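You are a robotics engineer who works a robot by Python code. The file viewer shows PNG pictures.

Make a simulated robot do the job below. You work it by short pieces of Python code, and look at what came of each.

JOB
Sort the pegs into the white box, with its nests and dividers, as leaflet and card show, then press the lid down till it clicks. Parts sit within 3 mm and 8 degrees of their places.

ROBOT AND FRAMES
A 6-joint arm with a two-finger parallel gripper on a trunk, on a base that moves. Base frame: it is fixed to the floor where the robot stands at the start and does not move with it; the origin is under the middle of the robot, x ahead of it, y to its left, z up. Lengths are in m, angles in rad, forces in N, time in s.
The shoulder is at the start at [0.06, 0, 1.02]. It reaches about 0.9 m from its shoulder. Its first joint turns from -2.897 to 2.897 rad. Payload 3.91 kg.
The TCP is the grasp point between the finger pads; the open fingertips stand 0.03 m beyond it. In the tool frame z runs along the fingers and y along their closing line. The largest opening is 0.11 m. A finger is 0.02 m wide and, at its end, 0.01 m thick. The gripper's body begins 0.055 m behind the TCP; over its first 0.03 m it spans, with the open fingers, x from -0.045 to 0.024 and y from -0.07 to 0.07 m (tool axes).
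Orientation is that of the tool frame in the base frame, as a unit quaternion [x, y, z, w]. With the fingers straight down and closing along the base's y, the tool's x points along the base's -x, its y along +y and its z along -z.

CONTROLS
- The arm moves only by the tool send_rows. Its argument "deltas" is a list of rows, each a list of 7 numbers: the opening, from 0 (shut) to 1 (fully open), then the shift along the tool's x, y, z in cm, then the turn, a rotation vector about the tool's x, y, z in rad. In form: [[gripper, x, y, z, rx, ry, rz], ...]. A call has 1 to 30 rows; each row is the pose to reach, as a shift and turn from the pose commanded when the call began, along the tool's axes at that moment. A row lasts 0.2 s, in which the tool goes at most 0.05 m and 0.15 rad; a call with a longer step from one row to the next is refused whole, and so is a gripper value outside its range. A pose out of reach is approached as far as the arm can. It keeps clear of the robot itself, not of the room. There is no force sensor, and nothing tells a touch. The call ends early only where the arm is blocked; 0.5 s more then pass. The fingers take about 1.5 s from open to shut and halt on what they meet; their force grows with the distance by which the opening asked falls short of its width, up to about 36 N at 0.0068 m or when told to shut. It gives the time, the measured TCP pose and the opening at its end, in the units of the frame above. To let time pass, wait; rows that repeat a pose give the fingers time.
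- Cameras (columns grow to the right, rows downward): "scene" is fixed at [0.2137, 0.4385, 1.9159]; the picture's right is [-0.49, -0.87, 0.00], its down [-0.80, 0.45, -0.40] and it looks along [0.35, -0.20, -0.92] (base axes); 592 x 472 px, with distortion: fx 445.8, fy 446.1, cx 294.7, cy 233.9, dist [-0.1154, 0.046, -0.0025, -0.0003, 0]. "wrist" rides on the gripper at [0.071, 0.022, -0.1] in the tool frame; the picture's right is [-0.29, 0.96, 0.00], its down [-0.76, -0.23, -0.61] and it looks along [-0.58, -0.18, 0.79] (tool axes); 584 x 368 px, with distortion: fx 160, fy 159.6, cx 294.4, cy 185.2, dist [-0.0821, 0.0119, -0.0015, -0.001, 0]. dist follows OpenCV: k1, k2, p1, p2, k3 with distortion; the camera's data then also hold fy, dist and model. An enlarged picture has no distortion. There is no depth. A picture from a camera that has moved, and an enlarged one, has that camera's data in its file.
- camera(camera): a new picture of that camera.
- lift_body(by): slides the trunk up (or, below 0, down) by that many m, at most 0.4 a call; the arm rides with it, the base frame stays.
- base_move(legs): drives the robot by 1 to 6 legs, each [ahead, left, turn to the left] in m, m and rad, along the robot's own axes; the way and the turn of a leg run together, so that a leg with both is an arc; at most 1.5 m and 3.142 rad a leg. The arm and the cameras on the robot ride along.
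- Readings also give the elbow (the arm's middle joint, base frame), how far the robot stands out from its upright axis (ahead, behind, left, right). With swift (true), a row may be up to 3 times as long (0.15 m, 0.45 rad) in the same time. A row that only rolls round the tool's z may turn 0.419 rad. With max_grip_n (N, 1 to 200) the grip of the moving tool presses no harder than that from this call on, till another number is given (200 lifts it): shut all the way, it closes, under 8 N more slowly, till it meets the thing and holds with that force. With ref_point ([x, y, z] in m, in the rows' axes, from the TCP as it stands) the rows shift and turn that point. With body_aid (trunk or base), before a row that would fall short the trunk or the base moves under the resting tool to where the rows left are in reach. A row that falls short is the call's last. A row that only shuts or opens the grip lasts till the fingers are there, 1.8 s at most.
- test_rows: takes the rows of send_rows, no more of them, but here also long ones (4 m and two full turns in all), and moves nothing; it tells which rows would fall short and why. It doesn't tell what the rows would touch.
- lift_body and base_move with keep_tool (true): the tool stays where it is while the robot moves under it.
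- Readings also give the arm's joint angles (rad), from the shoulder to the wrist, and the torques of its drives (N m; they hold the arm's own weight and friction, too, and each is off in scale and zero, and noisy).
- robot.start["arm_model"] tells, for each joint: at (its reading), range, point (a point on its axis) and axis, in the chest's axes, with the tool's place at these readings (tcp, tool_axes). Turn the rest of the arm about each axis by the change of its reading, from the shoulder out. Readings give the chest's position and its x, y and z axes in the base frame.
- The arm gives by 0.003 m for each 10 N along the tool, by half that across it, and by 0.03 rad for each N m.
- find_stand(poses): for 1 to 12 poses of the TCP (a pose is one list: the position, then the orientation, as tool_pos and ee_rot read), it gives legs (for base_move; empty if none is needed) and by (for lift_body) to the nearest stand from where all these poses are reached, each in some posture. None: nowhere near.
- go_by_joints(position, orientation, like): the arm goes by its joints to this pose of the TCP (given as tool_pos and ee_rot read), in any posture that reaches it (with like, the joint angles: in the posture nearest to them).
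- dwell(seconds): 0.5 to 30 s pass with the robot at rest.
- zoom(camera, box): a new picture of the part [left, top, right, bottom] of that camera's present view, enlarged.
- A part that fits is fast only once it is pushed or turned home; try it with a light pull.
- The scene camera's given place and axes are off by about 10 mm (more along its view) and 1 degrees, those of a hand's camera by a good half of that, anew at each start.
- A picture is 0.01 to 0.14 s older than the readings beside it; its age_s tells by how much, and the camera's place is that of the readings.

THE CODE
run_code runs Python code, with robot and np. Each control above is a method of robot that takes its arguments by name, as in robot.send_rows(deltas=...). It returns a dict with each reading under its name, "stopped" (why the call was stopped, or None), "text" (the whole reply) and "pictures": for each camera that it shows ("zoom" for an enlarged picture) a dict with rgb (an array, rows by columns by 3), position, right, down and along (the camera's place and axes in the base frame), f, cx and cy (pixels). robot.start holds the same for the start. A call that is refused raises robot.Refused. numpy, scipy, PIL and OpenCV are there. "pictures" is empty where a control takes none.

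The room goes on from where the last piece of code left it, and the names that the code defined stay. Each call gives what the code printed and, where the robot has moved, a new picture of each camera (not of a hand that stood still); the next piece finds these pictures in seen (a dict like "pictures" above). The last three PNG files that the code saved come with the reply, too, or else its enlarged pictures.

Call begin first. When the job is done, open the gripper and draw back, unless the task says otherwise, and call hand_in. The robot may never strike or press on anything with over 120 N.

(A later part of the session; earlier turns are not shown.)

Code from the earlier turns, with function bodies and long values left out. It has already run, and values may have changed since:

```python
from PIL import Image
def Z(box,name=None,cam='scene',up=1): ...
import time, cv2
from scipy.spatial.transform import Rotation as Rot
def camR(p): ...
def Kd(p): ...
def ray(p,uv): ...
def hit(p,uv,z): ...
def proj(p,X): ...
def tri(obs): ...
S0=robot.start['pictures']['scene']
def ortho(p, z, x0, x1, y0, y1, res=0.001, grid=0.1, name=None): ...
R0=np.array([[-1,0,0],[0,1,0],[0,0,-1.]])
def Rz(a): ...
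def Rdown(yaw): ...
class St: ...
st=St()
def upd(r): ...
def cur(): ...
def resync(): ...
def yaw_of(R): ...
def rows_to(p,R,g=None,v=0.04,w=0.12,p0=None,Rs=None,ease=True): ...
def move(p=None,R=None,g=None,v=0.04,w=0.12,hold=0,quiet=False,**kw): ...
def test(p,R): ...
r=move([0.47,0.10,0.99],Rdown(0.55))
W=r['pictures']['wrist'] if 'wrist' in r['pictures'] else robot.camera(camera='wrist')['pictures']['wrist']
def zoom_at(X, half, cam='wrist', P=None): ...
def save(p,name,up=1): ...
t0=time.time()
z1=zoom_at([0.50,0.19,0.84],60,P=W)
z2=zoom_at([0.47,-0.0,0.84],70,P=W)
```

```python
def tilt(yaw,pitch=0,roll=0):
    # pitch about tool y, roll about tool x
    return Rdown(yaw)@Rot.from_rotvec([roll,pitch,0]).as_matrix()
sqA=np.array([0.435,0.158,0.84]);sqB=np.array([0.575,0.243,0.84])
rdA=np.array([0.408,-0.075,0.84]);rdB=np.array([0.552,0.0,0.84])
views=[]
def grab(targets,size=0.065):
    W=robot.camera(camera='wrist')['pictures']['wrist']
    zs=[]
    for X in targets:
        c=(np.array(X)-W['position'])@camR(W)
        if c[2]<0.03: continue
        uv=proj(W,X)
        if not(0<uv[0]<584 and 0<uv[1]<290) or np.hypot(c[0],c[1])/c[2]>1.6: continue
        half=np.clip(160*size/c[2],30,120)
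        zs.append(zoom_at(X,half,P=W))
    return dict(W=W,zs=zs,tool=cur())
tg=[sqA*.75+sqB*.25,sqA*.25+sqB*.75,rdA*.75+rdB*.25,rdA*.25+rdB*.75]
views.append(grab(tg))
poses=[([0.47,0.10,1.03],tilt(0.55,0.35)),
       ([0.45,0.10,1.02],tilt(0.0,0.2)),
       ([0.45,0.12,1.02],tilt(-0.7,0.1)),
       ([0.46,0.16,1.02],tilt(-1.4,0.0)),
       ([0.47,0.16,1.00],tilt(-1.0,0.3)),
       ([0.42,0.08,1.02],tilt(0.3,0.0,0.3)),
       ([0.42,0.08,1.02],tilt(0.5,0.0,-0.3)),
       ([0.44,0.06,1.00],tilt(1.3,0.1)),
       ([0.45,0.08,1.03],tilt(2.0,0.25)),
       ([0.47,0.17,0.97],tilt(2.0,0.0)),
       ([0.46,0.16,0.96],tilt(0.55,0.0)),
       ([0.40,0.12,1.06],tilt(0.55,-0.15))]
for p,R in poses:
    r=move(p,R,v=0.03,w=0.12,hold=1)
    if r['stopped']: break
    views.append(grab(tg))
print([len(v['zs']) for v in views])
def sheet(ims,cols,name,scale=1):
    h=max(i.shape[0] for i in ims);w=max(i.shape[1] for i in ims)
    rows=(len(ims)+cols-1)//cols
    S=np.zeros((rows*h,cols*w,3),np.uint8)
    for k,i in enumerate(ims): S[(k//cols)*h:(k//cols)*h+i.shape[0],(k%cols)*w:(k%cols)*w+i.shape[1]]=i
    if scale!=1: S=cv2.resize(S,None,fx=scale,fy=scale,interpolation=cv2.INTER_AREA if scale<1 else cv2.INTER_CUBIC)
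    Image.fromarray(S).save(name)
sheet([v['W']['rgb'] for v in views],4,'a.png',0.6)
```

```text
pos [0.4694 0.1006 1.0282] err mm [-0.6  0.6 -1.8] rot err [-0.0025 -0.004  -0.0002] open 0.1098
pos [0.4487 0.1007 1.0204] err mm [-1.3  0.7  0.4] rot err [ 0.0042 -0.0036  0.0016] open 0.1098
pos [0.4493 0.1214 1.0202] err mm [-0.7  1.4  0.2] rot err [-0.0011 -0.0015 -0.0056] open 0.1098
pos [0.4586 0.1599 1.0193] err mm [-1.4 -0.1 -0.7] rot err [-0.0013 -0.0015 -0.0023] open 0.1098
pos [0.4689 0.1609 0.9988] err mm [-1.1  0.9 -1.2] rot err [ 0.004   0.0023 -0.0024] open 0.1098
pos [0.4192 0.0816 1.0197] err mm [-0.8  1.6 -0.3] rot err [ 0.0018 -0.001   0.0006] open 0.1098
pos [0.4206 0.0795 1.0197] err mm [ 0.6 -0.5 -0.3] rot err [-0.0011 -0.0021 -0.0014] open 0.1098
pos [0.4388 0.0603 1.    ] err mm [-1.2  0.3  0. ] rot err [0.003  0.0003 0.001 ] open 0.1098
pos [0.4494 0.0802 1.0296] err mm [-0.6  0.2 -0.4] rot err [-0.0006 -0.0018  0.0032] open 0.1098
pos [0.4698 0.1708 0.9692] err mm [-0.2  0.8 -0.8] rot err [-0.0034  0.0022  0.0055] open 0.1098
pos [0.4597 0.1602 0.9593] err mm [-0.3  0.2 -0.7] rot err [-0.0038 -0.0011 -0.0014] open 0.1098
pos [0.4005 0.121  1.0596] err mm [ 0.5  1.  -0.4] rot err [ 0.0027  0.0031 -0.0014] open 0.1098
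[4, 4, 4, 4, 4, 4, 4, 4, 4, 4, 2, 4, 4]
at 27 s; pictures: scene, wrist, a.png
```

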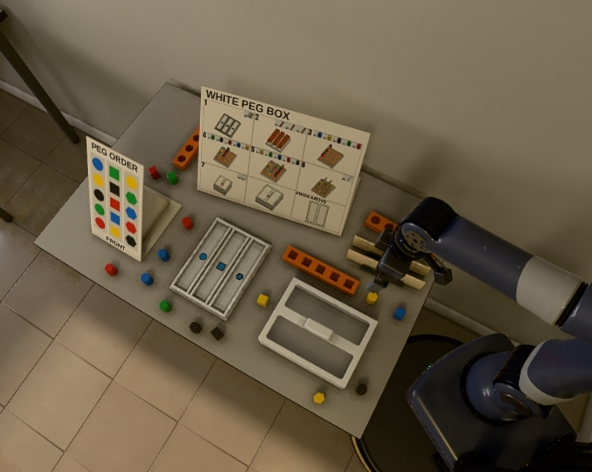

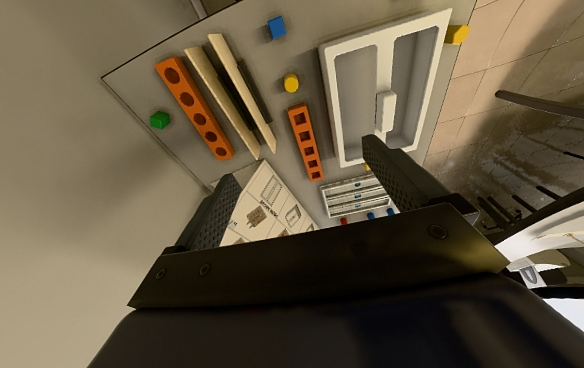

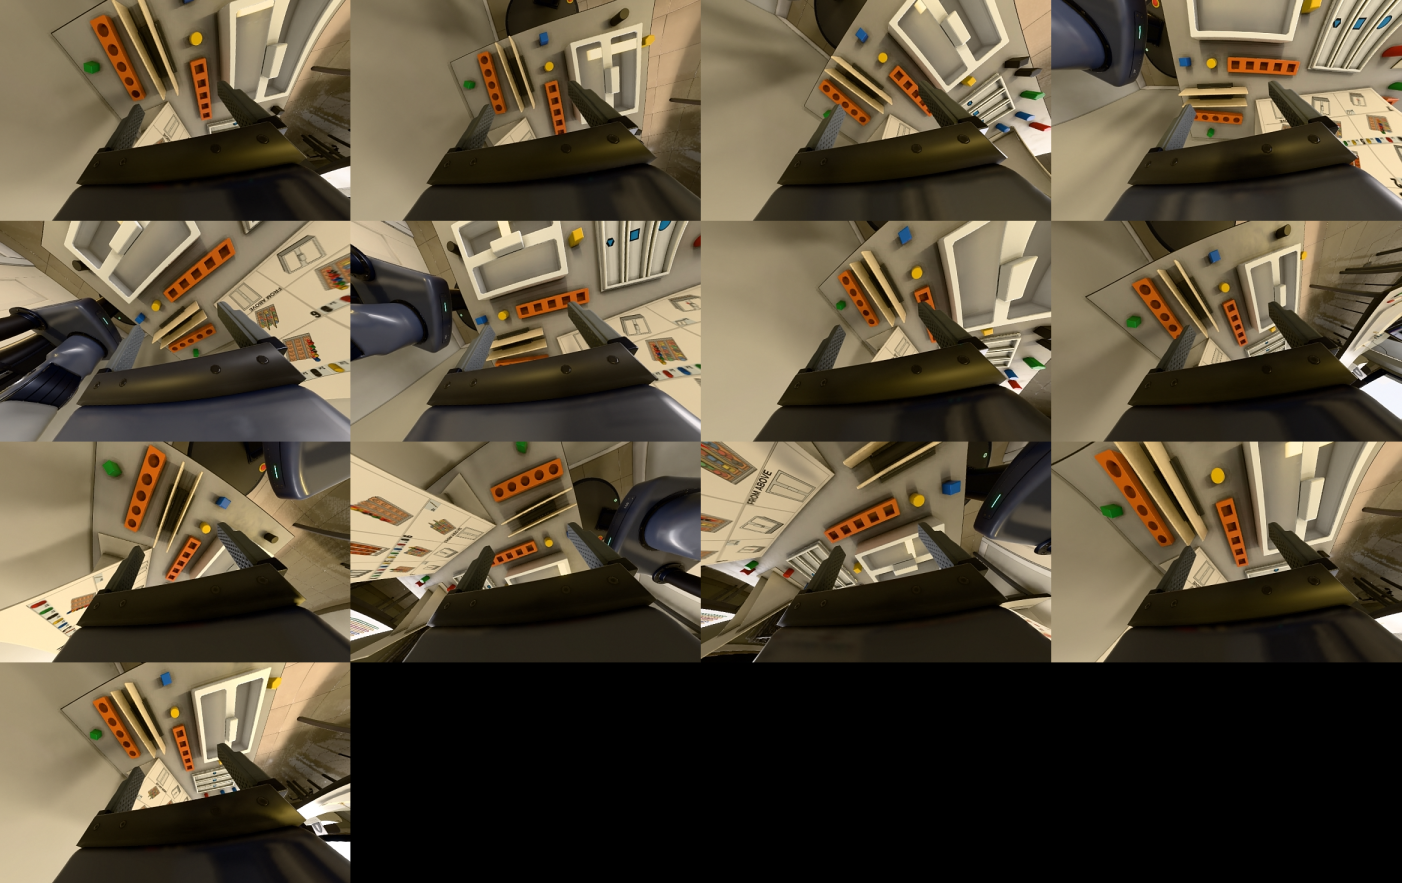

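```python
def rect(p,c,yaw,hx,hy,res):
    # top view round c (3d), picture right = direction yaw, up = yaw+90deg; returns image, valid, and pixel->3d map
    nx=int(round(2*hx/res));ny=int(round(2*hy/res))
    a=(np.arange(nx)-(nx-1)/2)*res;b=-(np.arange(ny)-(ny-1)/2)*res
    A,B=np.meshgrid(a,b)
    ex=np.array([np.cos(yaw),np.sin(yaw),0]);ey=np.array([-np.sin(yaw),np.cos(yaw),0])
    P=np.array(c)+A.reshape(-1,1)*ex+B.reshape(-1,1)*ey
    u,v,ok=fproj(p,P)
    im=cv2.remap(p['rgb'],u.reshape(A.shape).astype(np.float32),v.reshape(A.shape).astype(np.float32),cv2.INTER_CUBIC)
    to3=lambda i,j: np.array(c)+np.multiply.outer((np.asarray(i)-(nx-1)/2)*res,ex)-np.multiply.outer((np.asarray(j)-(ny-1)/2)*res,ey)
    return im,ok.reshape(A.shape),to3
def fproj(p,P):
    c=(np.asarray(P).reshape(-1,3)-np.array(p['position']))@camR(p)
    K,d=Kd(p)
    zz=np.maximum(c[:,2],1e-3)
    xn=c[:,0]/zz;yn=c[:,1]/zz;r2=xn*xn+yn*yn
    k1,k2,p1,p2,k3=d
    rad=1+k1*r2+k2*r2*r2+k3*r2**3
    xd=xn*rad+2*p1*xn*yn+p2*(r2+2*xn*xn);yd=yn*rad+p1*(r2+2*yn*yn)+2*p2*xn*yn
    u=K[0,0]*xd+K[0,2];v=K[1,1]*yd+K[1,2]
    H,W=p['rgb'].shape[:2]
    ok=(c[:,2]>0.01)&(u>=1)&(u<=W-2)&(v>=1)&(v<=H-2)
    u=np.where(c[:,2]>0.01,u,-100)
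    return u,v,ok
def mosaic(ps,c,yaw,hx,hy,res):
    out=None
    for p in sorted(ps,key=lambda p:p['f']):
        im,ok,to3=rect(p,c,yaw,hx,hy,res)
        if out is None: out=np.zeros_like(im)
        out[ok]=im[ok]
    return out,to3
ims=[]
for v in views:
    a,_=mosaic(v['zs'],(sqA+sqB)/2,0.545,0.125,0.035,0.0005)
    b,_=mosaic(v['zs'],(rdA+rdB)/2,0.48,0.125,0.035,0.0005)
    ims+= [a,b]
sheet(ims,2,'a.png',0.8)
```

```text
at 27 s; pictures: a.png
```

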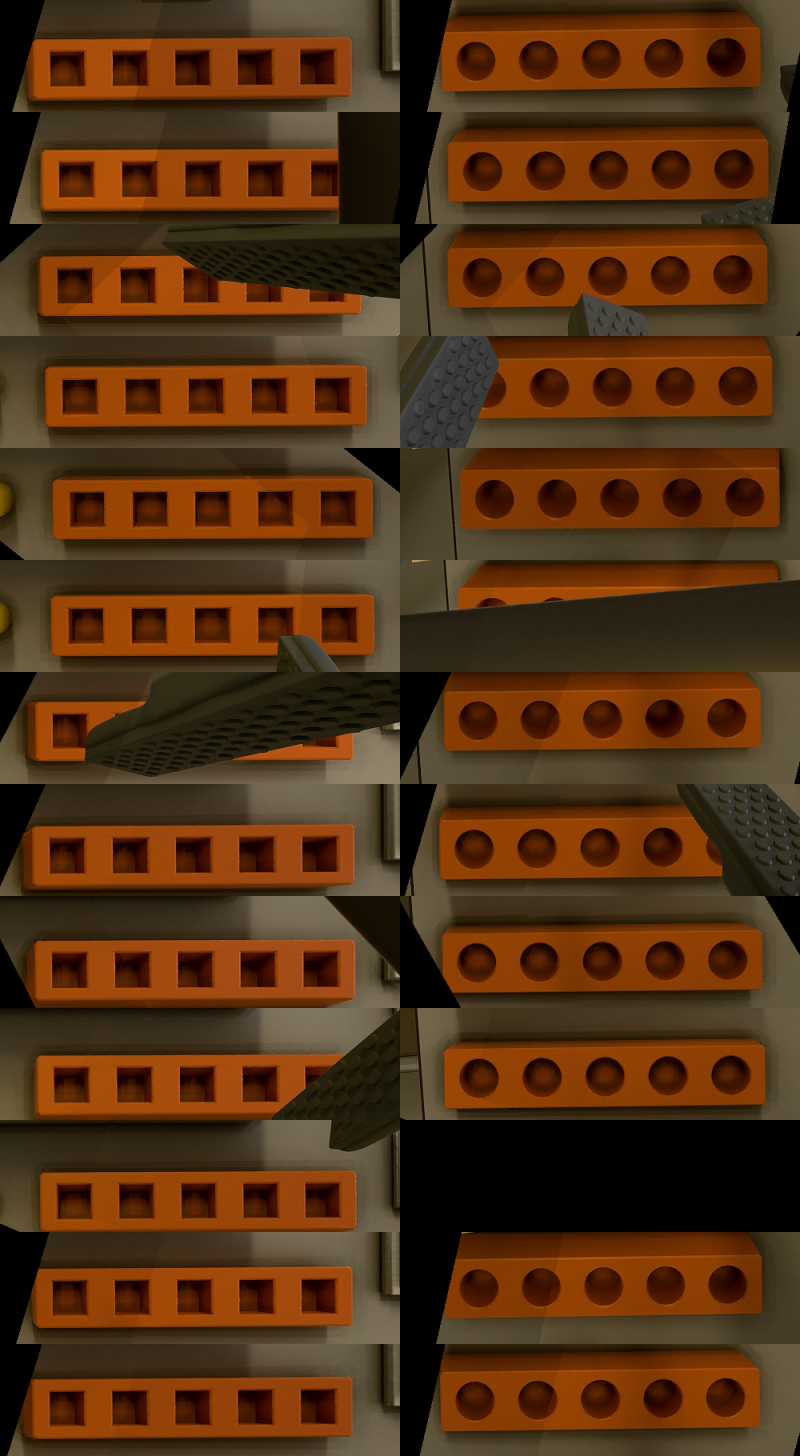

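```python
from scipy import ndimage as ndi
from scipy.optimize import least_squares
def find_holes(p,c,yaw,res=0.0002):
    im,ok,to3=rect(p,c,yaw,0.125,0.04,res)
    f=im.astype(np.float32)
    Rr=cv2.GaussianBlur(f[...,0],(0,0),1.2)
    org=(f[...,0]>1.5*f[...,1])&(f[...,0]>2.5*f[...,2])&(f[...,0]>15)
    bg=cv2.morphologyEx(Rr*org,cv2.MORPH_CLOSE,np.ones((151,151),np.uint8))
    m=(Rr<0.8*bg)&ok
    m=ndi.binary_opening(m,iterations=2)
    lab,n=ndi.label(m);out=[]
    for k in range(1,n+1):
        mk=ndi.binary_fill_holes(lab==k);A=mk.sum()*res*res
        if not(3e-4<A<6e-4): continue
        if not ok[ndi.binary_dilation(mk,iterations=6)].all(): continue
        if org[ndi.binary_dilation(mk,iterations=8)&~mk].mean()<0.97: continue
        j,i=ndi.center_of_mass(mk)
        out.append((to3(i,j),A))
    return out
obs=[]
for vi,v in enumerate(views):
    s=''
    for z in v['zs']:
        for ni,(A,B,yaw) in enumerate([(sqA,sqB,0.545),(rdA,rdB,0.48)]):
            for X,area in find_holes(z,(A+B)/2,yaw):
                t=(X-(A+B)/2)@np.array([np.cos(yaw),np.sin(yaw),0])
                k=int(round(t/0.0395))+2
                obs.append((vi,ni*5+k,z,proj(z,X),area)); s+=' %d:%.0f'%(ni*5+k,area*1e6)
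    print(vi,s)
```

```text
0  2:495 1:493 0:492 4:495 3:498 2:496 7:473 6:472 5:471 9:477 8:470 7:471
1  2:500 0:500 1:500 2:501 3:505 4:382 7:478 6:475 5:476 9:479 8:477 7:477
2  1:492 2:375 0:494 1:493 2:373 8:476 7:472 6:470 5:472 9:474 8:474 7:472
3  2:495 3:500 1:493 0:492 4:501 2:496 3:498 1:492 8:473 7:476 6:472 9:476 8:473 7:476 6:473
4  2:491 1:486 0:484 3:495 4:491 2:491 1:491 8:476 7:470 6:469 5:468 9:471 8:474 7:468 6:469 5:468
5  2:500 0:494 1:499 4:506 2:500 1:497
6  7:464 6:468 5:463 9:463 8:468 7:462
7  2:507 1:501 0:499 4:513 3:512 2:508 7:478 6:478 5:476 8:480 7:477
8  3:507 2:506 1:500 0:497 4:510 3:510 2:505 7:480 6:479 5:476 9:476 8:475 7:474
9  3:504 2:502 0:500 1:499 3:504 2:500 1:498 8:482 7:482 6:484 5:482 9:482 8:481 7:481 6:481
10  3:492 2:488 1:489 0:488 4:488 3:489 2:487 1:487
11  2:485 1:484 0:482 4:486 3:486 2:484 7:463 6:461 5:461 9:464 8:460 7:459
12  2:491 1:490 0:486 4:497 3:499 2:495 7:472 6:472 5:471 9:473 8:475 7:471
at 27 s; pictures: none, as the robot has not moved
```

```python
obs=[o for o in obs if o[4]>4.4e-4]
def corr(p,x):
    q=dict(p);R=camR(p)
    q['position']=np.array(p['position'])+R@x[:3]
    R2=R@Rot.from_rotvec(x[3:6]).as_matrix()
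    q['right'],q['down'],q['along']=R2.T
    return q
P0=np.array([sqA+(sqB-sqA)*k/4 for k in range(5)]+[rdA+(rdB-rdA)*k/4 for k in range(5)])
def resid(x,fs=False):
    P=x[6:36].reshape(10,3);out=[]
    for vi,k,z,uv,_ in obs:
        R=camR(z);o=z['position']+R@x[:3];R2=R@Rot.from_rotvec(x[3:6]).as_matrix()
        c=(P[k]-o)@R2
        n=np.array([(uv[0]-z['cx'])/z['f'],(uv[1]-z['cy'])/z['f'],1])
        if fs: n[:2]=n[:2]*(1+x[36])
        n/=np.linalg.norm(n)
        out.append(np.cross(n,c)*1000)
    return np.concatenate(out)
s=least_squares(resid,np.r_[np.zeros(6),P0.ravel()],x_scale=0.001)
print(s.x[:6],np.sqrt(np.mean(s.fun**2)*1.5));P=s.x[6:].reshape(10,3);print(P)
print(np.linalg.norm(np.diff(P,axis=0),axis=1))
e=s.fun.reshape(-1,3)
for vi in range(len(views)):
    m=[o[0]==vi for o in obs];print(vi,e[m].mean(0),e[m].std(0))
s2=least_squares(lambda x:resid(x,True),np.r_[s.x,0],x_scale=0.001)
print(s2.x[:6],s2.x[-1],np.sqrt(np.mean(s2.fun**2)*1.5));print(s2.x[6:36].reshape(10,3)[[0,4,5,9]])
```

```text
[ 0.0012 -0.001   0.0106 -0.0001 -0.0079  0.0021] 0.6521250856219538
[[ 0.4453  0.1543  0.8252]
 [ 0.4795  0.1751  0.8249]
 [ 0.5138  0.1957  0.8253]
 [ 0.5477  0.2161  0.8258]
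 [ 0.5823  0.2373  0.8252]
 [ 0.4173 -0.0769  0.826 ]
 [ 0.4525 -0.0583  0.8259]
 [ 0.4879 -0.0396  0.826 ]
 [ 0.5231 -0.021   0.8258]
 [ 0.5583 -0.002   0.8263]]
[0.04   0.0401 0.0395 0.0406 0.3549 0.0398 0.0401 0.0398 0.0399]
0 [-0.1718  0.7229  0.3482] [0.2417 0.2407 0.2043]
1 [0.5492 0.4406 0.0714] [0.0997 0.2074 0.2172]
2 [-0.9106 -0.737  -0.2084] [0.1089 0.0839 0.213 ]
3 [-0.2233  0.2529  0.0608] [0.0835 0.1906 0.1111]
4 [-0.1984  0.8017  0.0935] [0.3194 0.2736 0.1848]
5 [-0.0448 -0.9958 -0.2674] [0.0839 0.0894 0.0553]
6 [ 0.5186 -0.7714 -0.1564] [0.1474 0.1665 0.0948]
7 [0.0075 0.7606 0.126 ] [0.172  0.5353 0.1425]
8 [0.6001 0.2882 0.0456] [0.3209 0.1573 0.1483]
9 [-0.6728 -0.4559 -0.1763] [0.1403 0.1897 0.1323]
10 [-0.7723 -0.7236 -0.3632] [0.0377 0.1156 0.1101]
11 [ 0.219  -0.2453  0.0946] [0.1677 0.1442 0.1598]
12 [ 1.0189 -0.8448  0.0005] [0.1147 0.1303 0.2986]
[ 0.0014 -0.0009  0.0143  0.0003 -0.0085  0.002 ] 0.015465906883640926 0.6230991201423952
[[ 0.4452  0.1544  0.8249]
 [ 0.5821  0.2373  0.8257]
 [ 0.4173 -0.0767  0.8263]
 [ 0.5588 -0.0026  0.8256]]
at 27 s; pictures: none, as the robot has not moved
```

```python
cmdposes=[([0.47,0.10,0.99],Rdown(0.55))]+poses
ms=[];mr=[]
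for v in views:
    tp,tR=v['tool'];W=v['W']
    ms.append(tR.T@(W['position']-tp));mr.append(Rot.from_matrix(tR.T@camR(W)).as_rotvec())
ms=np.array(ms);mr=np.array(mr);print(ms.mean(0),ms.std(0),mr.mean(0),mr.std(0))
Mp=ms.mean(0);MR=Rot.from_rotvec(mr.mean(0)).as_matrix()
def resid2(x,a,b):
    P=x[6:36].reshape(10,3);out=[];cache={}
    for vi,k,z,uv,_ in obs:
        if vi not in cache:
            Rm=camR(z)@MR.T;pm=z['position']-Rm@Mp
            pc,Rc=cmdposes[vi]
            pt=pm+(np.array(pc)-pm)*a;Rt=Rot.from_rotvec(Rot.from_matrix(Rc@Rm.T).as_rotvec()*b).as_matrix()@Rm
            R=Rt@MR;o=pt+Rt@Mp
            cache[vi]=(o+R@x[:3],R@Rot.from_rotvec(x[3:6]).as_matrix())
        o,R2=cache[vi]
        c=(P[k]-o)@R2
        n=np.array([(uv[0]-z['cx'])/z['f'],(uv[1]-z['cy'])/z['f'],1]);n/=np.linalg.norm(n)
        out.append(np.cross(n,c)*1000)
    return np.concatenate(out)
for a,b in [(0,0),(1,1),(0,1),(1,0),(.5,.5),(-.5,0),(0,-.5)]:
    s3=least_squares(lambda x:resid2(x,a,b),s.x,x_scale=0.001)
    print(a,b,s3.x[:6],np.sqrt(np.mean(s3.fun**2)*1.5),s3.x[8])
```

```text
[ 0.0718  0.022  -0.1002] [0.0008 0.0008 0.0007] [-0.4499 -0.6072  1.7893] [0.0019 0.0021 0.0013]
0 0 [ 0.0012 -0.001   0.0106 -0.0001 -0.0079  0.0021] 0.6521250856219556 0.8252391465270608
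1 1 [ 0.0003 -0.0027  0.0116 -0.0044 -0.0073  0.0048] 0.6454422403564026 0.8245157172161929
0 1 [ 0.0014 -0.0004  0.0098  0.0011 -0.0108  0.0085] 0.6674096205165085 0.8257076924328927
1 0 [ 0.0001 -0.0033  0.0124 -0.0057 -0.0044 -0.0017] 0.4991431992647067 0.8240132968055395
0.5 0.5 [ 0.0007 -0.0019  0.0111 -0.0023 -0.0076  0.0035] 0.4210523551203717 0.8248258200988434
-0.5 0 [ 0.0018  0.0002  0.0097  0.0027 -0.0096  0.004 ] 0.9526764076584711 0.8258527888991198
0 -0.5 [ 0.0011 -0.0013  0.011  -0.0008 -0.0064 -0.0011] 0.7988903451408504 0.8251320771889313
at 27 s; pictures: none, as the robot has not moved
```

```python
def show(r):
    s=''
    if 'tool_pos' in r: s+=str(r['tool_pos'])+str(r['ee_rot'])+str(r.get('joint angles'))+str(r.get('joint torques'))
    if 'wrist' in r['pictures']:
        W=r['pictures']['wrist'];s+=' cam '+str(W['position'])+str(W['along'])
    print(r.get('time'),s)
show(st.r)
r=robot.camera(camera='wrist');print(r['text']);show(r)
for i in range(3):
    show(robot.dwell(seconds=0.5));show(robot.camera(camera='wrist'))
for i in range(3):
    show(robot.send_rows(deltas=[[1,0,0,0,0,0,0]]));show(robot.camera(camera='wrist'))
```

```text
26.9 [0.4005, 0.121, 1.0596][-0.27, 0.96, 0.022, 0.071][-0.318, 0.126, 0.0, 1.726, 0.04, 1.145, -0.244][0.2, -8.39, -1.19, -6.94, 0.02, -0.19, 0.05]
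taken
None  cam [0.3165 0.0956 1.1488][ 0.6838  0.2137 -0.6976]
27.4 [0.4005, 0.1211, 1.0596][-0.27, 0.96, 0.021, 0.071][-0.318, 0.126, 0.0, 1.724, 0.04, 1.145, -0.243][0.43, -8.14, -1.21, -6.98, 0.05, -0.31, 0.12]
None  cam [0.3167 0.0957 1.1488][ 0.6836  0.2134 -0.6979]
27.9 [0.4006, 0.1211, 1.0596][-0.27, 0.96, 0.021, 0.071][-0.318, 0.126, 0.0, 1.724, 0.04, 1.145, -0.243][0.67, -8.48, -0.98, -6.45, 0.11, -0.27, 0.09]
None  cam [0.3167 0.0957 1.1488][ 0.6836  0.2134 -0.6979]
28.4 [0.4006, 0.1211, 1.0596][-0.27, 0.96, 0.021, 0.071][-0.318, 0.126, 0.0, 1.724, 0.04, 1.145, -0.243][0.72, -8.45, -1.18, -6.7, 0.1, -0.24, 0.04]
None  cam [0.3167 0.0957 1.1488][ 0.6836  0.2134 -0.6979]
28.6 [0.4006, 0.1211, 1.0596][-0.27, 0.96, 0.021, 0.071][-0.318, 0.126, 0.0, 1.724, 0.04, 1.145, -0.243][0.57, -8.14, -1.56, -6.56, 0.08, -0.24, 0.11]
None  cam [0.3167 0.0957 1.1488][ 0.6836  0.2134 -0.6979]
28.9 [0.4006, 0.1211, 1.0596][-0.27, 0.96, 0.021, 0.071][-0.318, 0.126, 0.0, 1.724, 0.04, 1.145, -0.243][0.34, -8.4, -1.17, -6.52, 0.06, -0.3, 0.05]
None  cam [0.3167 0.0957 1.1488][ 0.6836  0.2134 -0.6979]
29.2 [0.4006, 0.1211, 1.0596][-0.27, 0.96, 0.021, 0.071][-0.318, 0.126, 0.0, 1.724, 0.04, 1.145, -0.243][0.44, -8.29, -1.19, -6.7, 0.05, -0.27, 0.02]
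None  cam [0.3167 0.0957 1.1488][ 0.6836  0.2134 -0.6979]
at 29 s; pictures: scene, wrist
```

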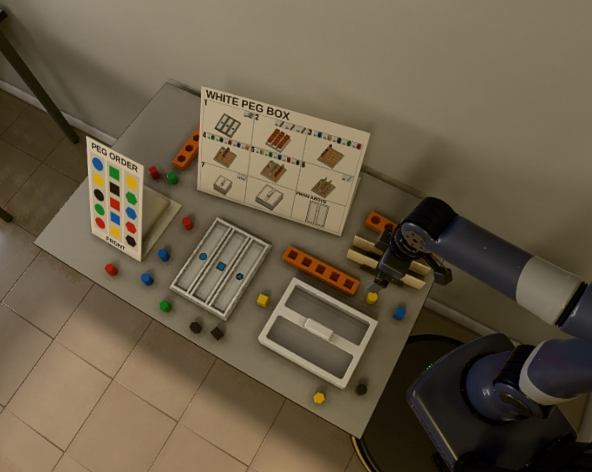

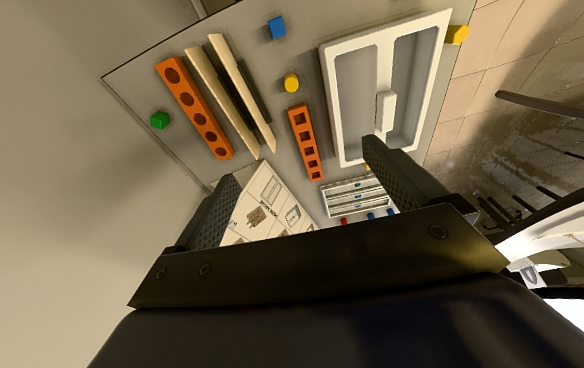

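```python
def blend(W,tool,cmd,w):
    # returns nominal camera pose; w = weights (tool pos, cmd pos, tool rot, cmd rot)
    Rm=camR(W)@MR.T
    tp,tR=tool;pc,Rc=cmd
    rv=Rot.from_matrix(tR@Rm.T).as_rotvec()*w[2]+Rot.from_matrix(Rc@Rm.T).as_rotvec()*w[3]
    Rt=Rot.from_rotvec(rv).as_matrix()@Rm
    pm=W['position']-Rt@Mp
    pt=pm+(tp-pm)*w[0]+(np.array(pc)-pm)*w[1]
    return pt,Rt
def resid3(x,w=None):
    w=x[36:40] if w is None else w
    P=x[6:36].reshape(10,3);out=[];cache={}
    for vi,k,z,uv,_ in obs:
        if vi not in cache:
            pt,Rt=blend(views[vi]['W'],views[vi]['tool'],cmdposes[vi],w)
            R=Rt@MR;o=pt+Rt@Mp
            cache[vi]=(o+R@x[:3],R@Rot.from_rotvec(x[3:6]).as_matrix())
        o,R2=cache[vi]
        c=(P[k]-o)@R2
        n=np.array([(uv[0]-z['cx'])/z['f'],(uv[1]-z['cy'])/z['f'],1]);n/=np.linalg.norm(n)
        out.append(np.cross(n,c)*1000)
    return np.concatenate(out)
s4=least_squares(resid3,np.r_[s.x,0.3,0.3,0.3,0.3],x_scale=0.001)
print(s4.x[:6],s4.x[36:],np.sqrt(np.mean(s4.fun**2)*1.5));print(s4.x[6:36].reshape(10,3))
J=s4.jac;C=np.linalg.inv(J.T@J)*np.mean(s4.fun**2)*1.5*12;print(np.sqrt(np.diag(C))[[0,1,2,3,4,5,6,7,8,36,37,38,39]])
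d1=np.array([v['tool'][0]-np.array(c[0]) for v,c in zip(views,cmdposes)])*1000
d2=np.array([v['W']['position']-c[1]@Mp-np.array(c[0]) for v,c in zip(views,cmdposes)])*1000
print(np.c_[d1,d2]);print(d1.mean(0),d1.std(0),d2.mean(0),d2.std(0))
r1=np.array([Rot.from_matrix(v['tool'][1]@c[1].T).as_rotvec() for v,c in zip(views,cmdposes)])*1000
r2=np.array([Rot.from_matrix(camR(v['W'])@MR.T@c[1].T).as_rotvec() for v,c in zip(views,cmdposes)])*1000
print(np.c_[r1,r2].round(1))
```

```text
[ 0.0004 -0.0025  0.0124 -0.0034 -0.006   0.0013] [ 0.4723  0.4295 -0.0633  0.2173] 0.36164192284370306
[[ 0.4461  0.1535  0.8243]
 [ 0.4802  0.1742  0.8243]
 [ 0.5144  0.1948  0.8246]
 [ 0.5482  0.2155  0.8249]
 [ 0.5823  0.2361  0.8248]
 [ 0.4186 -0.0771  0.825 ]
 [ 0.4538 -0.0586  0.8247]
 [ 0.489  -0.04    0.8246]
 [ 0.5242 -0.0214  0.8244]
 [ 0.5593 -0.0026  0.8249]]
[0.0009 0.0009 0.0009 0.0023 0.0028 0.0027 0.0004 0.0005 0.0016 0.1966 0.1308 0.2543 0.1494]
[[-2.1     0.9    -0.1    -1.8428  0.2849  0.0249]
 [-0.6     0.6    -1.8    -1.1403  0.454  -1.7375]
 [-1.3     0.7     0.4    -2.0879  0.4853 -0.9518]
 [-0.7     1.4     0.2    -2.055   1.2518  0.7528]
 [-1.4    -0.1    -0.7    -2.6829  0.4577 -0.2751]
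 [-1.1     0.9    -1.2    -2.0349  1.2601  0.3672]
 [-0.8     1.6    -0.3    -0.6993  1.7583 -1.2951]
 [ 0.6    -0.5    -0.3    -0.8591  0.4677  1.1933]
 [-1.2     0.3     0.     -0.8401  0.2566 -0.5472]
 [-0.6     0.2    -0.4    -1.6374  0.7239 -0.9358]
 [-0.2     0.8    -0.8    -0.2806  1.9906 -1.6751]
 [-0.3     0.2    -0.7     0.0572  1.3849 -0.6751]
 [ 0.5     1.     -0.4     1.3317  1.7878  0.4863]]
[-0.7077  0.6154 -0.4692] [0.7227 0.5641 0.5648] [-1.1363  0.9664 -0.4052] [1.0489 0.6027 0.892 ]
[[-1.9 -0.5  3.  -1.6 -0.7  5.2]
 [-2.5 -4.  -0.2 -2.3 -4.5 -0.8]
 [ 4.2 -3.6  1.6  2.4 -5.3  2.3]
 [-1.1 -1.5 -5.6 -1.6 -3.1 -5.9]
 [-1.3 -1.5 -2.3  1.3  0.7 -4.5]
 [ 4.   2.3 -2.4  5.1 -1.1 -2.1]
 [ 1.8 -1.   0.6  1.7 -3.9 -1.7]
 [-1.1 -2.1 -1.4 -0.2  0.3 -0.9]
 [ 3.   0.3  1.   3.8 -1.8  0.9]
 [-0.6 -1.8  3.2 -1.9 -3.1  4.9]
 [-3.4  2.2  5.5 -5.4  1.2  4.6]
 [-3.8 -1.1 -1.4 -3.2  1.5 -0.1]
 [ 2.7  3.1 -1.4  3.1  0.8 -1. ]]
at 29 s; pictures: none, as the robot has not moved
```

```python
wB=np.array([0.4,0.25,0.3,0.2])
s5=least_squares(lambda x:resid3(x,wB),s.x,x_scale=0.001)
print(s5.x[:6],np.sqrt(np.mean(s5.fun**2)*1.5));HP=s5.x[6:36].reshape(10,3);print(HP)
Cp=Mp+MR@s5.x[:3];CR=MR@Rot.from_rotvec(s5.x[3:6]).as_matrix()
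print('camera in tool',Cp,CR)
def setcam(p,tp,tR):
    q=dict(p);q['tp']=tp;q['tR']=tR
    q['position']=tp+tR@Cp;q['right'],q['down'],q['along']=(tR@CR).T
    return q
def toolcam(p): return setcam(p,np.zeros(3),np.eye(3))
for v,c in zip(views,cmdposes):
    pt,Rt=blend(v['W'],v['tool'],c,wB)
    v['cW']=setcam(v['W'],pt,Rt);v['cz']=[setcam(z,pt,Rt) for z in v['zs']]
def look():
    W=robot.camera(camera='wrist')['pictures']['wrist']
    pt,Rt=blend(W,cur(),cur(),[0.5,0,0.5,0])
    return setcam(W,pt,Rt)
def wz(W,X,size=0.04,lo=30):
    c=(np.array(X)-W['position'])@camR(W)
    half=np.clip(160*size/max(c[2],0.02),lo,150)
    return setcam(zoom_at(X,half,P=W),W['tp'],W['tR'])
def draw(p,polys,col=(0,255,255),up=1,im=None,closed=True):
    if im is None:
        im=p['rgb'].copy()
        if up!=1: im=cv2.resize(im,None,fx=up,fy=up,interpolation=cv2.INTER_CUBIC)
    for P in polys:
        u,v,_=fproj(p,P);pts=np.c_[(u+.5)*up-.5,(v+.5)*up-.5]
        if len(pts)==1: cv2.circle(im,tuple(int(round(x)) for x in pts[0]),3,col,1,cv2.LINE_AA)
        else: cv2.polylines(im,[np.round(pts*16).astype(np.int32)],closed,col,1,cv2.LINE_AA,4)
    return im
W=look();T=toolcam(W)
ims=[]
for sgn in (-1,1):
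    y=sgn*0.0549
    z=toolcam(zoom_at([0,y,0.015],40,P=T))
    ims.append(draw(z,[[[-.01,y,-.02],[-.01,y,.03],[.01,y,.03],[.01,y,-.02]],[[.01,y,.03],[.01,y+sgn*.01,.03]]]))
sheet(ims,2,'a.png',1.2)
```

```text
[ 0.001  -0.0024  0.0122 -0.0029 -0.0081  0.0022] 0.400698401187479
[[ 0.4458  0.1537  0.8245]
 [ 0.4799  0.1744  0.8244]
 [ 0.5141  0.1949  0.8247]
 [ 0.5481  0.2155  0.8249]
 [ 0.5822  0.2361  0.8248]
 [ 0.4179 -0.0769  0.8252]
 [ 0.4531 -0.0585  0.8249]
 [ 0.4884 -0.0399  0.8248]
 [ 0.5236 -0.0213  0.8245]
 [ 0.5588 -0.0026  0.8249]]
camera in tool [ 0.0663  0.0213 -0.089 ] [[-0.2963 -0.7573 -0.582 ]
 [ 0.9551 -0.2315 -0.1851]
 [ 0.0054 -0.6107  0.7919]]
at 29 s; pictures: a.png
```

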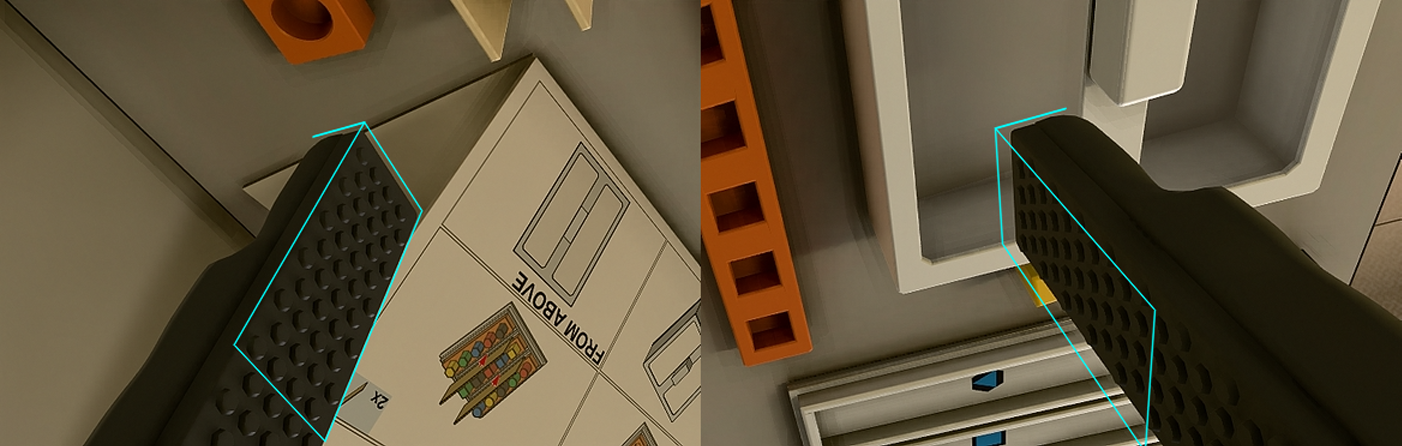

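```python
def grip(g,n=1,**kw):
    st.g=g
    r=upd(robot.send_rows(deltas=[[float(g),0,0,0,0,0,0]]*n,**kw))
    return r
fing=[]
for g in (1.0,0.6,0.25):
    r=grip(g,2);o=r['opening'];W=look();T=toolcam(W)
    for sgn in (-1,1):
        y=sgn*o/2
        fing.append((o,sgn,toolcam(zoom_at([0,y,0.02],30,P=T))))
print([f[:2] for f in fing])
def gam(im,g=0.55): return (255*(im/255.)**g).astype(np.uint8)
ims=[]
for o,sgn,z in fing:
    y=sgn*o/2
    u,v,_=fproj(z,[0,y,0.028]);u=int(u[0]);v=int(v[0])
    im=draw(dict(z,rgb=gam(z['rgb'])),[[[.01,y,.03]],[[-.01,y,.03]]],up=2)
    ims.append(im[2*v-200:2*v+200,2*u-200:2*u+200]);print(u-100,v-100)
sheet([ims[i] for i in (0,2,4,1,3,5)],3,'a.png')
```

```text
[(0.1098, -1), (0.1098, 1), (0.0654, -1), (0.0654, 1), (0.0276, -1), (0.0276, 1)]
217 50
159 67
206 51
173 58
197 56
183 56
at 32 s; pictures: scene, wrist, a.png
```

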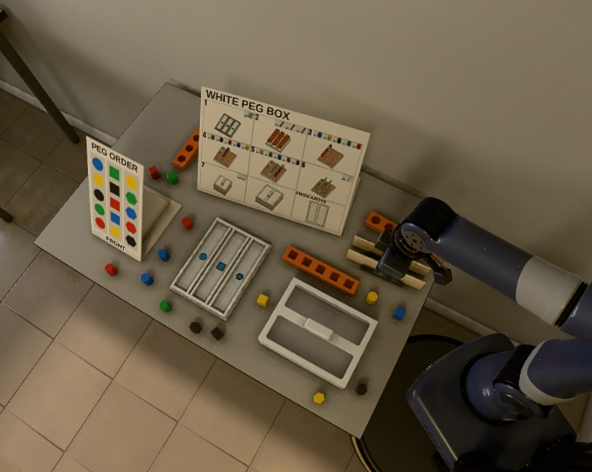

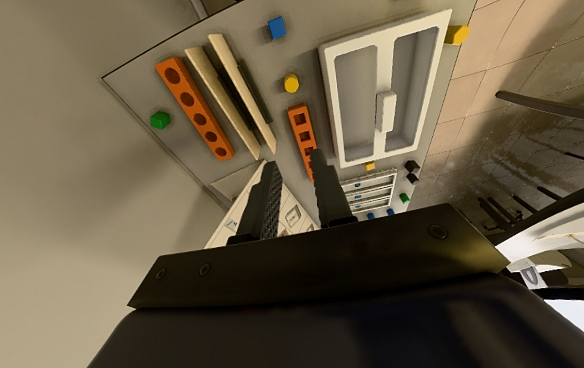

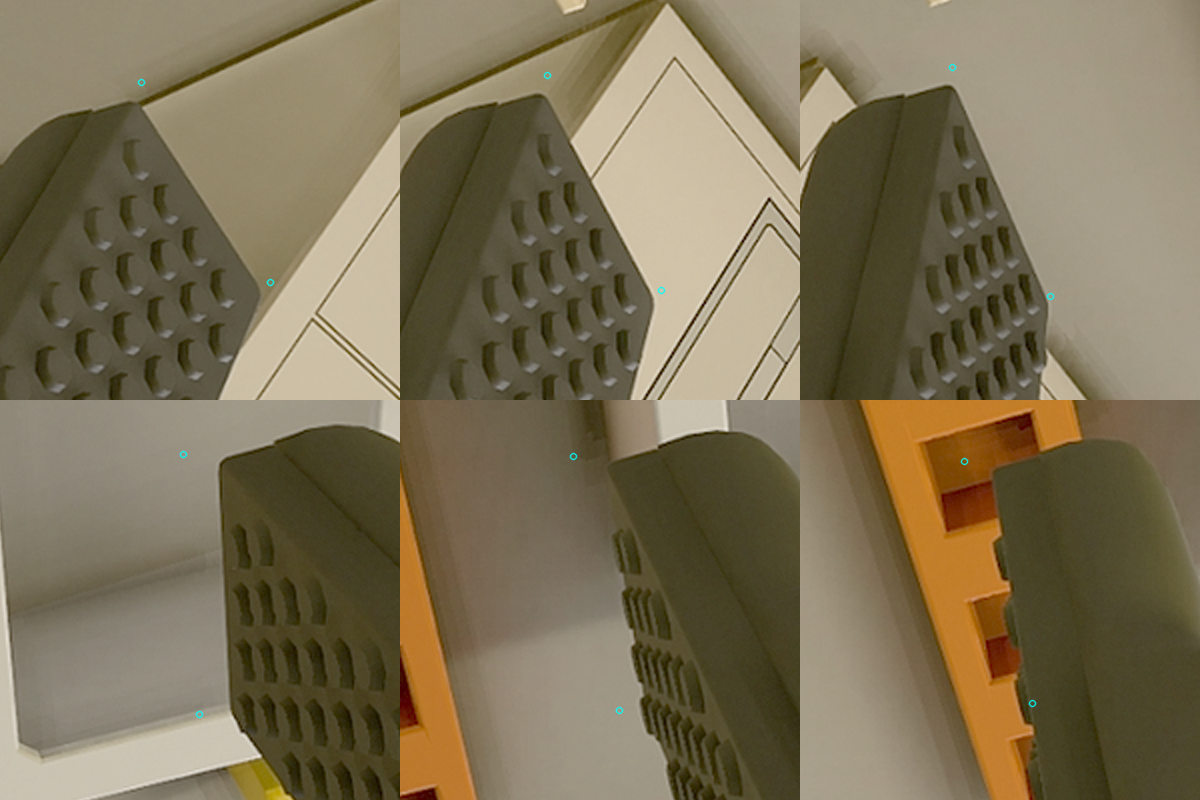

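```python
offs=[(217,50),(159,67),(206,51),(173,58),(197,56),(183,56)]
near=[(136,101),(219,62),(142,93),(208,63),(151,84),(193,66)]
far=[(262,295),(231,314),(255,301),None,(249,307),None]
def rf(x):
    xn,xf,y0,e,zt=x[:5];out=[]
    for (o,sgn,z),of,n,f in zip(fing,offs,near,far):
        for xx,pt in ((xn,n),(xf,f)):
            if pt is None: continue
            uv=np.array(of)+(np.array(pt)+.5)/2-.5
            out.append(proj(z,[xx,y0+sgn*(o/2+e),zt])-uv)
    return np.concatenate(out)
sf=least_squares(rf,[.01,-.01,0,0.001,0.03],x_scale=.001);print(sf.x,sf.fun.round(1))
```

```text
[ 0.0096 -0.0099  0.0008  0.001   0.0284] [-0.3 -1.1  0.3 -1.1  0.6 -0.6  0.9  1.   0.7 -0.7  0.4  0.2 -1.   0.5 -0.5  0.1 -1.3 -0.2  0.2  1.6]
at 32 s; pictures: none, as the robot has not moved
```

```python
def joint(x):
    r1=resid3(x[:36],wB)*0.3
    cp=Mp+MR@x[:3];cR=MR@Rot.from_rotvec(x[3:6]).as_matrix()
    w,e,zt=x[36:39];out=[]
    for (o,sgn,z),of,n,f in zip(fing,offs,near,far):
        q=dict(z,position=cp,right=cR[:,0],down=cR[:,1],along=cR[:,2])
        for xx,pt in ((w,n),(-w,f)):
            if pt is None: continue
            uv=np.array(of)+(np.array(pt)+.5)/2-.5
            out.append((proj(q,[xx,sgn*(o/2+e),zt])-uv)*0.5)
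    return np.r_[r1,np.concatenate(out),(zt-0.03)*300]
sj=least_squares(joint,np.r_[s5.x,0.01,0.001,0.029],x_scale=.001)
print(sj.x[:6],sj.x[36:],np.sqrt(np.mean(resid3(sj.x[:36],wB)**2)*1.5));HP=sj.x[6:36].reshape(10,3);print(HP[[0,4,5,9]])
Cp=Mp+MR@sj.x[:3];CR=MR@Rot.from_rotvec(sj.x[3:6]).as_matrix();print(Cp)
for v,c in zip(views,cmdposes):
    pt,Rt=blend(v['W'],v['tool'],c,wB)
    v['cW']=setcam(v['W'],pt,Rt);v['cz']=[setcam(z,pt,Rt) for z in v['zs']]
move([0.33,0.30,1.12],Rdown(0.9),g=0.0)
move([0.10,0.48,1.12],Rdown(1.6))
Wa=look()
move([-0.15,0.42,1.12],Rdown(2.2))
Wb=look()
save(Wa,'a.png',2);save(Wb,'b.png',2)
```

```text
[-0.0005 -0.0023  0.0123 -0.0025 -0.0041  0.0045] [0.0097 0.001  0.0286] 0.4220495827064555
[[ 0.4459  0.1536  0.8244]
 [ 0.5823  0.2362  0.8247]
 [ 0.418  -0.0768  0.8249]
 [ 0.5586 -0.0026  0.8248]]
[ 0.0666  0.0199 -0.089 ]
pos [0.3291 0.3019 1.1178] err mm [-0.9  1.9 -2.2] rot err [ 0.0026 -0.0054 -0.0022] open 0.0001
pos [0.0981 0.4829 1.1171] err mm [-1.9  2.9 -2.9] rot err [ 0.0029 -0.0028  0.0019] open 0.0001
pos [-0.0557  0.4443  1.1191] err mm [94.3 24.3 -0.9] rot err [-0.0036 -0.0071 -0.235 ] open 0.0001
at 38 s; pictures: scene, wrist, a.png, b.png
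```

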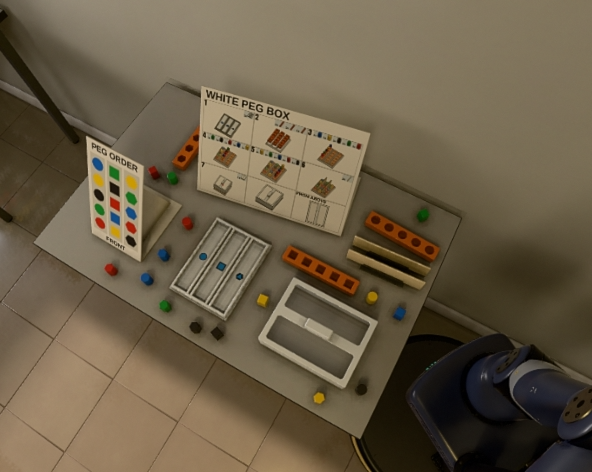

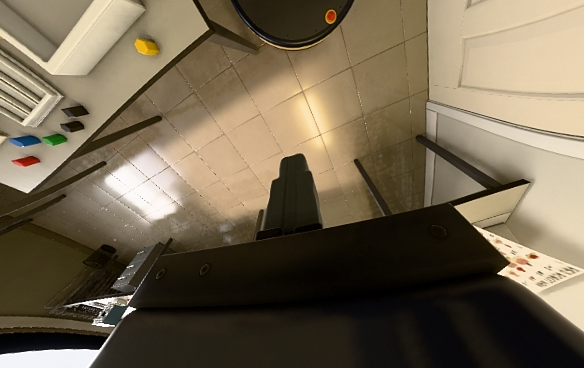

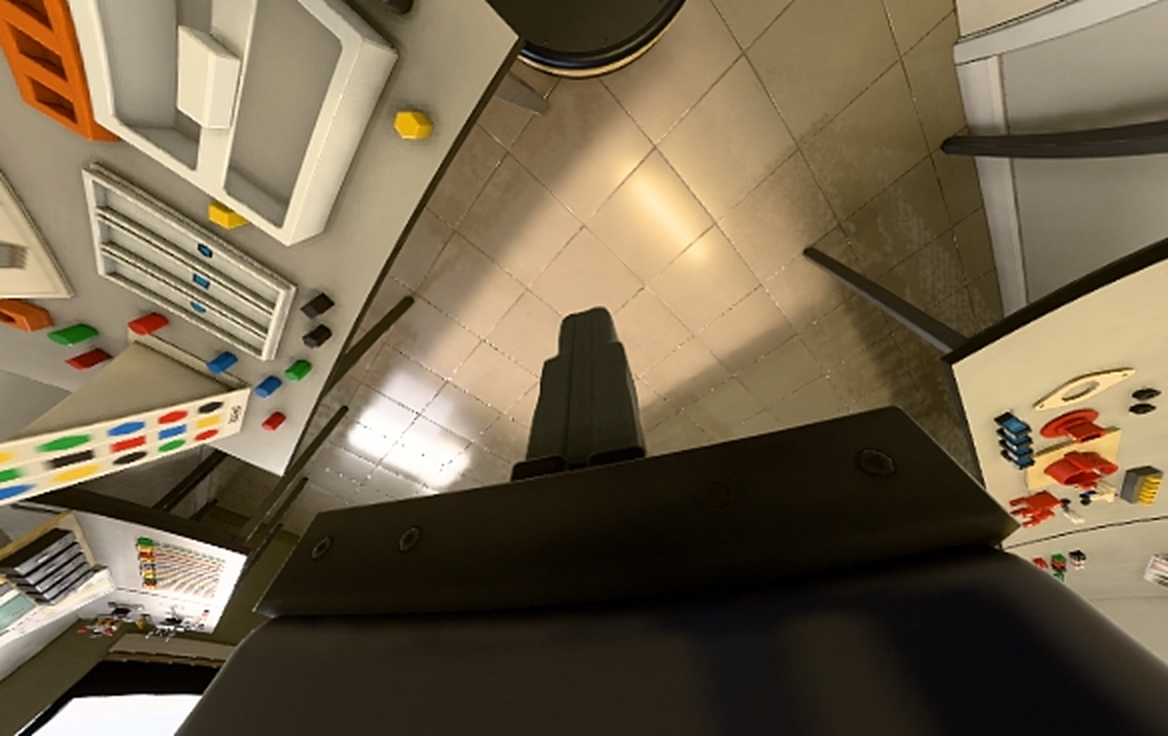

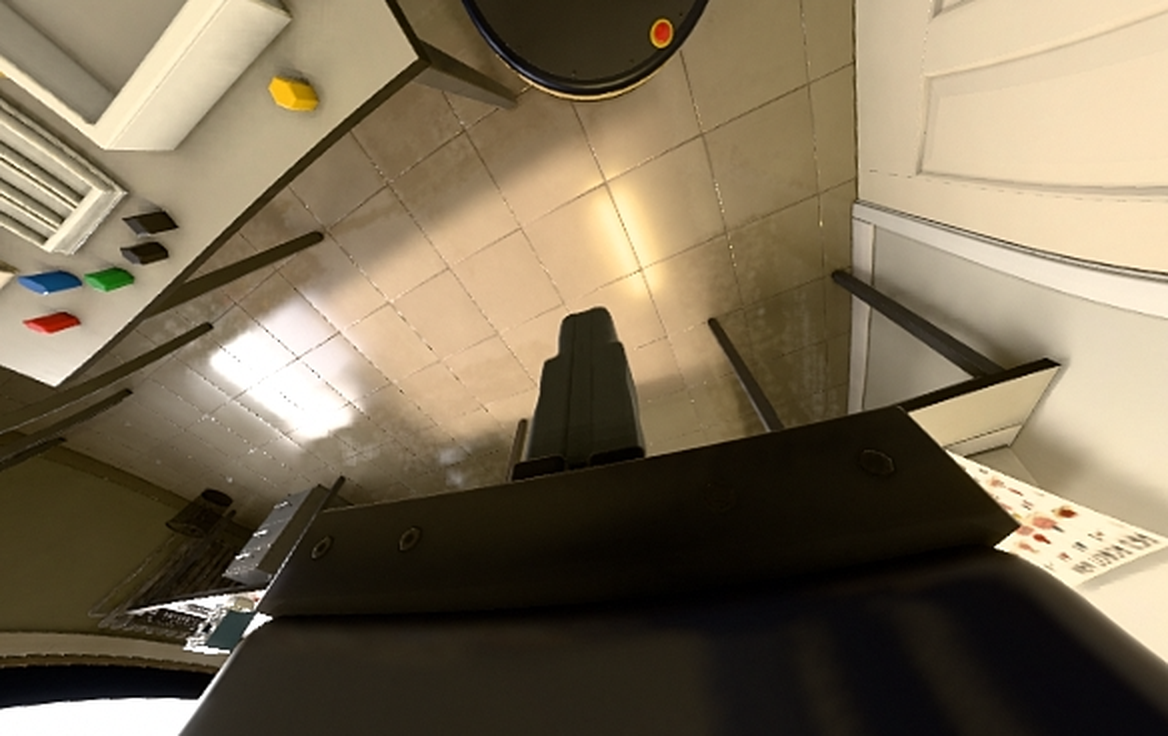

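```python
print(st.r['text'])
a=ortho(Wa,0.0,-1.4,2.2,-0.6,2.2,res=0.005,grid=0.5)
b=ortho(Wb,0.0,-1.4,2.2,-0.6,2.2,res=0.005,grid=0.5)
sheet([gam(a,.7),gam(b,.7)],2,'a.png')
TA=np.radians(31.5)
def uv_(X): X=np.array(X);return np.array([X[...,0]*np.cos(TA)+X[...,1]*np.sin(TA),-X[...,0]*np.sin(TA)+X[...,1]*np.cos(TA)]).T
for nm,pa,pb in [('leg near',(545,107),(515,102)),('leg far',(412,298),(322,235)),('other leg',(806,251),(711,320)),('other leg2',(945,147),(836,274)),('third',(346,408),(211,326))]:
    A=hit(Wa,np.array(pa)/2,0);B=hit(Wb,np.array(pb)/2,0);print(nm,A,B,uv_(A),uv_(B))
print(tri([(Wa,(522/2,38/2)),(Wb,(423/2,60/2))]),tri([(Wa,(285/2,474/2)),(Wb,(57/2,385/2))]))
```

```text
time: 38.1
tool_pos: [-0.0557, 0.4443, 1.1191]
ee_rot: [0.832, -0.555, 0.004, 0.0]
opening: 0.0001
joint angles: [-1.833, 0.426, 0.0, 1.171, -0.005, 1.548, -0.136]
joint torques: [1.01, -14.76, -1.4, -7.04, 0.15, -0.11, 0.03]
elbow: [0.0292, 0.1189, 1.3646]
out of reach, approached as far as the arm can: row 5 (row 5: the arm would meet the robot's body; short by 0.025 m and 0.052 rad)
joints allow a turn about the tool's z of: [3.142, -2.793]
trunk travel left (down, up): [-0.46, 0.13]
robot x, y, heading: [-0.0038, -0.0011, 0.0]
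stands out: [0.296, 0.296, 0.492, 0.296]
chest position: [0.0002, 0.0018, 1.0199]
chest axes: [[1.0, 0.0, 0.0005], [0.0, 1.0, -0.0014], [-0.0005, 0.0014, 1.0]]
leg near [0.1913 0.3139 0.    ] [0.186  0.3053 0.    ] [0.3272 0.1677] [0.3181 0.1632]
leg far [0.9399 0.7545 0.    ] [0.9392 0.7512 0.    ] [1.1956 0.1522] [1.1933 0.1498]
other leg [-0.6271  0.9782  0.    ] [-0.6256  0.9712  0.    ] [-0.0235  1.1617] [-0.026  1.155]
other leg2 [-1.0769  0.7202  0.    ] [-1.0763  0.7086  0.    ] [-0.5419  1.1767] [-0.5474  1.1665]
third [1.7036 1.2173 0.    ] [1.6936 1.2124 0.    ] [2.0886 0.1478] [2.0776 0.1488]
(array([0.1207, 0.323 , 0.7963]), array([0.0003, 0.0003])) (array([0.9091, 0.8084, 0.8221]), array([0.0014, 0.0014]))
at 38 s; pictures: a.png
```

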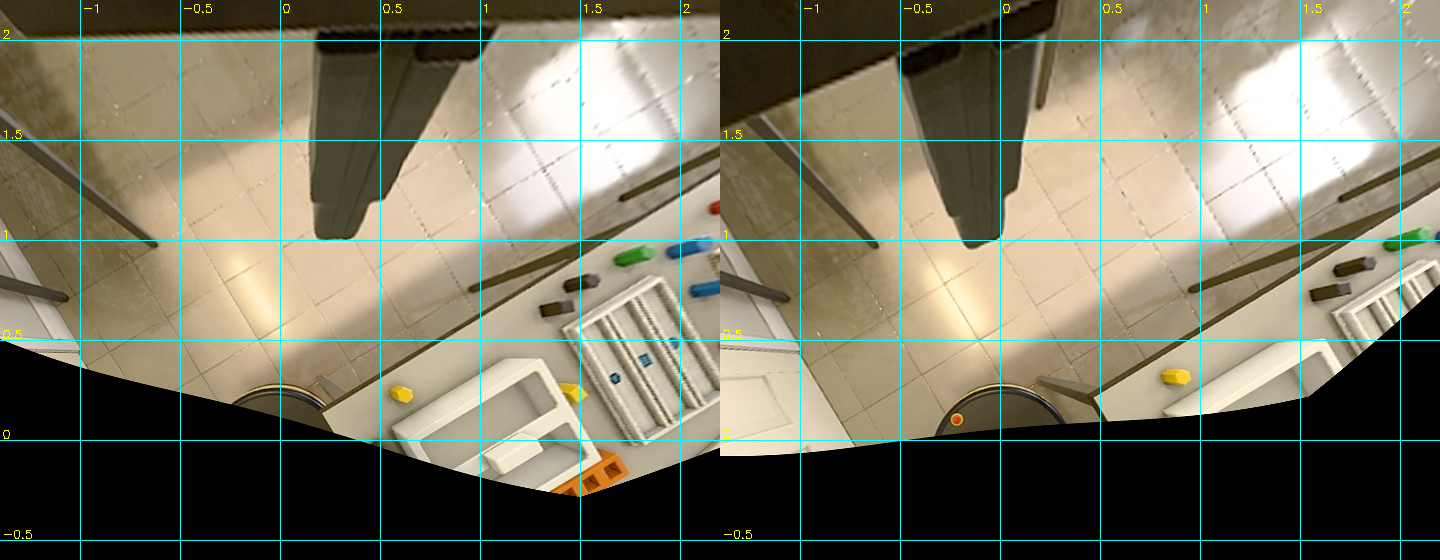

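```python
resync()
def move(p=None,R=None,g=None,v=0.04,w=0.12,hold=0,quiet=False,k=0.3,**kw):
    p=st.cp.copy() if p is None else np.array(p,float); R=st.cR.copy() if R is None else R
    if g is not None: st.g=g
    while True:
        d,rv,n=rows_to(p,R,v=v,w=w)
        m=min(n,30-hold)
        rows=[[st.g]+list(d*100*(i+1)/n)+list(rv*(i+1)/n) for i in range(m)]
        if m==n: rows+= [rows[-1]]*hold
        rows=[[float(x) for x in r] for r in rows]
        r=upd(robot.send_rows(deltas=rows,**kw))
        st.cp=st.cp+st.cR@(d*m/n); st.cR=st.cR@Rot.from_rotvec(rv*m/n).as_matrix()
        if r['stopped'] or 'out of reach' in r['text'] or 'short by' in r['text']:
            print(r['text']); resync(); raise RuntimeError('move stopped/short')
        if m==n: break
    mp,mR=cur();e=mp-p;er=Rot.from_matrix(mR@R.T).as_rotvec()
    if not quiet: print('pos',mp,'err mm',(e*1000).round(1),'mrad',(er*1000).round(0),'open',r['opening'])
    st.cp=st.cp+k*e; st.cR=Rot.from_rotvec(k*er).as_matrix()@st.cR
    return r
move([0.15,0.45,1.12],Rdown(1.3),g=1.0)
move([0.45,0.35,1.05],Rdown(0.55))
tc=np.array([0.655,0.418,0.805]);eu=np.array([np.cos(TA),np.sin(TA),0]);ev=np.array([-np.sin(TA),np.cos(TA),0]);ez=np.array([0,0,1.])
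tviews=[]
def grabc(targets,size):
    W=look();zs=[]
    for X in targets:
        c=(np.array(X)-W['position'])@camR(W)
        if c[2]<0.03: continue
        uv=proj(W,X)
        if not(0<uv[0]<584 and 0<uv[1]<290) or np.hypot(c[0],c[1])/c[2]>1.7: continue
        zs.append(wz(W,X,size))
    return dict(W=W,zs=zs)
ttg=[tc+a*eu*0.045+b*ev*0.06 for a in(-1,1) for b in (-1,1)]
for p,R in [([0.59,0.38,0.96],tilt(0.55,-0.15)),([0.57,0.42,0.96],tilt(-0.9,0.0))]:
    print(test(p,R)['text'])
    move(p,R,hold=1);tviews.append(grabc(ttg,0.06))
ims=[mosaic([v['W']]+v['zs'],[0.655,0.418,0.812],TA,0.115,0.135,0.00035)[0] for v in tviews]
sheet(ims,2,'a.png')
```

```text
pos [0.1498 0.452  1.121 ] err mm [-0.2  2.   1. ] mrad [3. 2. 7.] open 0.1099
pos [0.4505 0.3525 1.0468] err mm [ 0.5  2.5 -3.2] mrad [4. 9. 7.] open 0.1099
every row is in reach
pos [0.588  0.3816 0.9548] err mm [-2.   1.6 -5.2] mrad [2. 3. 5.] open 0.1099
every row is in reach
pos [0.5706 0.4225 0.9614] err mm [0.6 2.5 1.4] mrad [-0.  4.  2.] open 0.1099
at 47 s; pictures: scene, wrist, a.png
```

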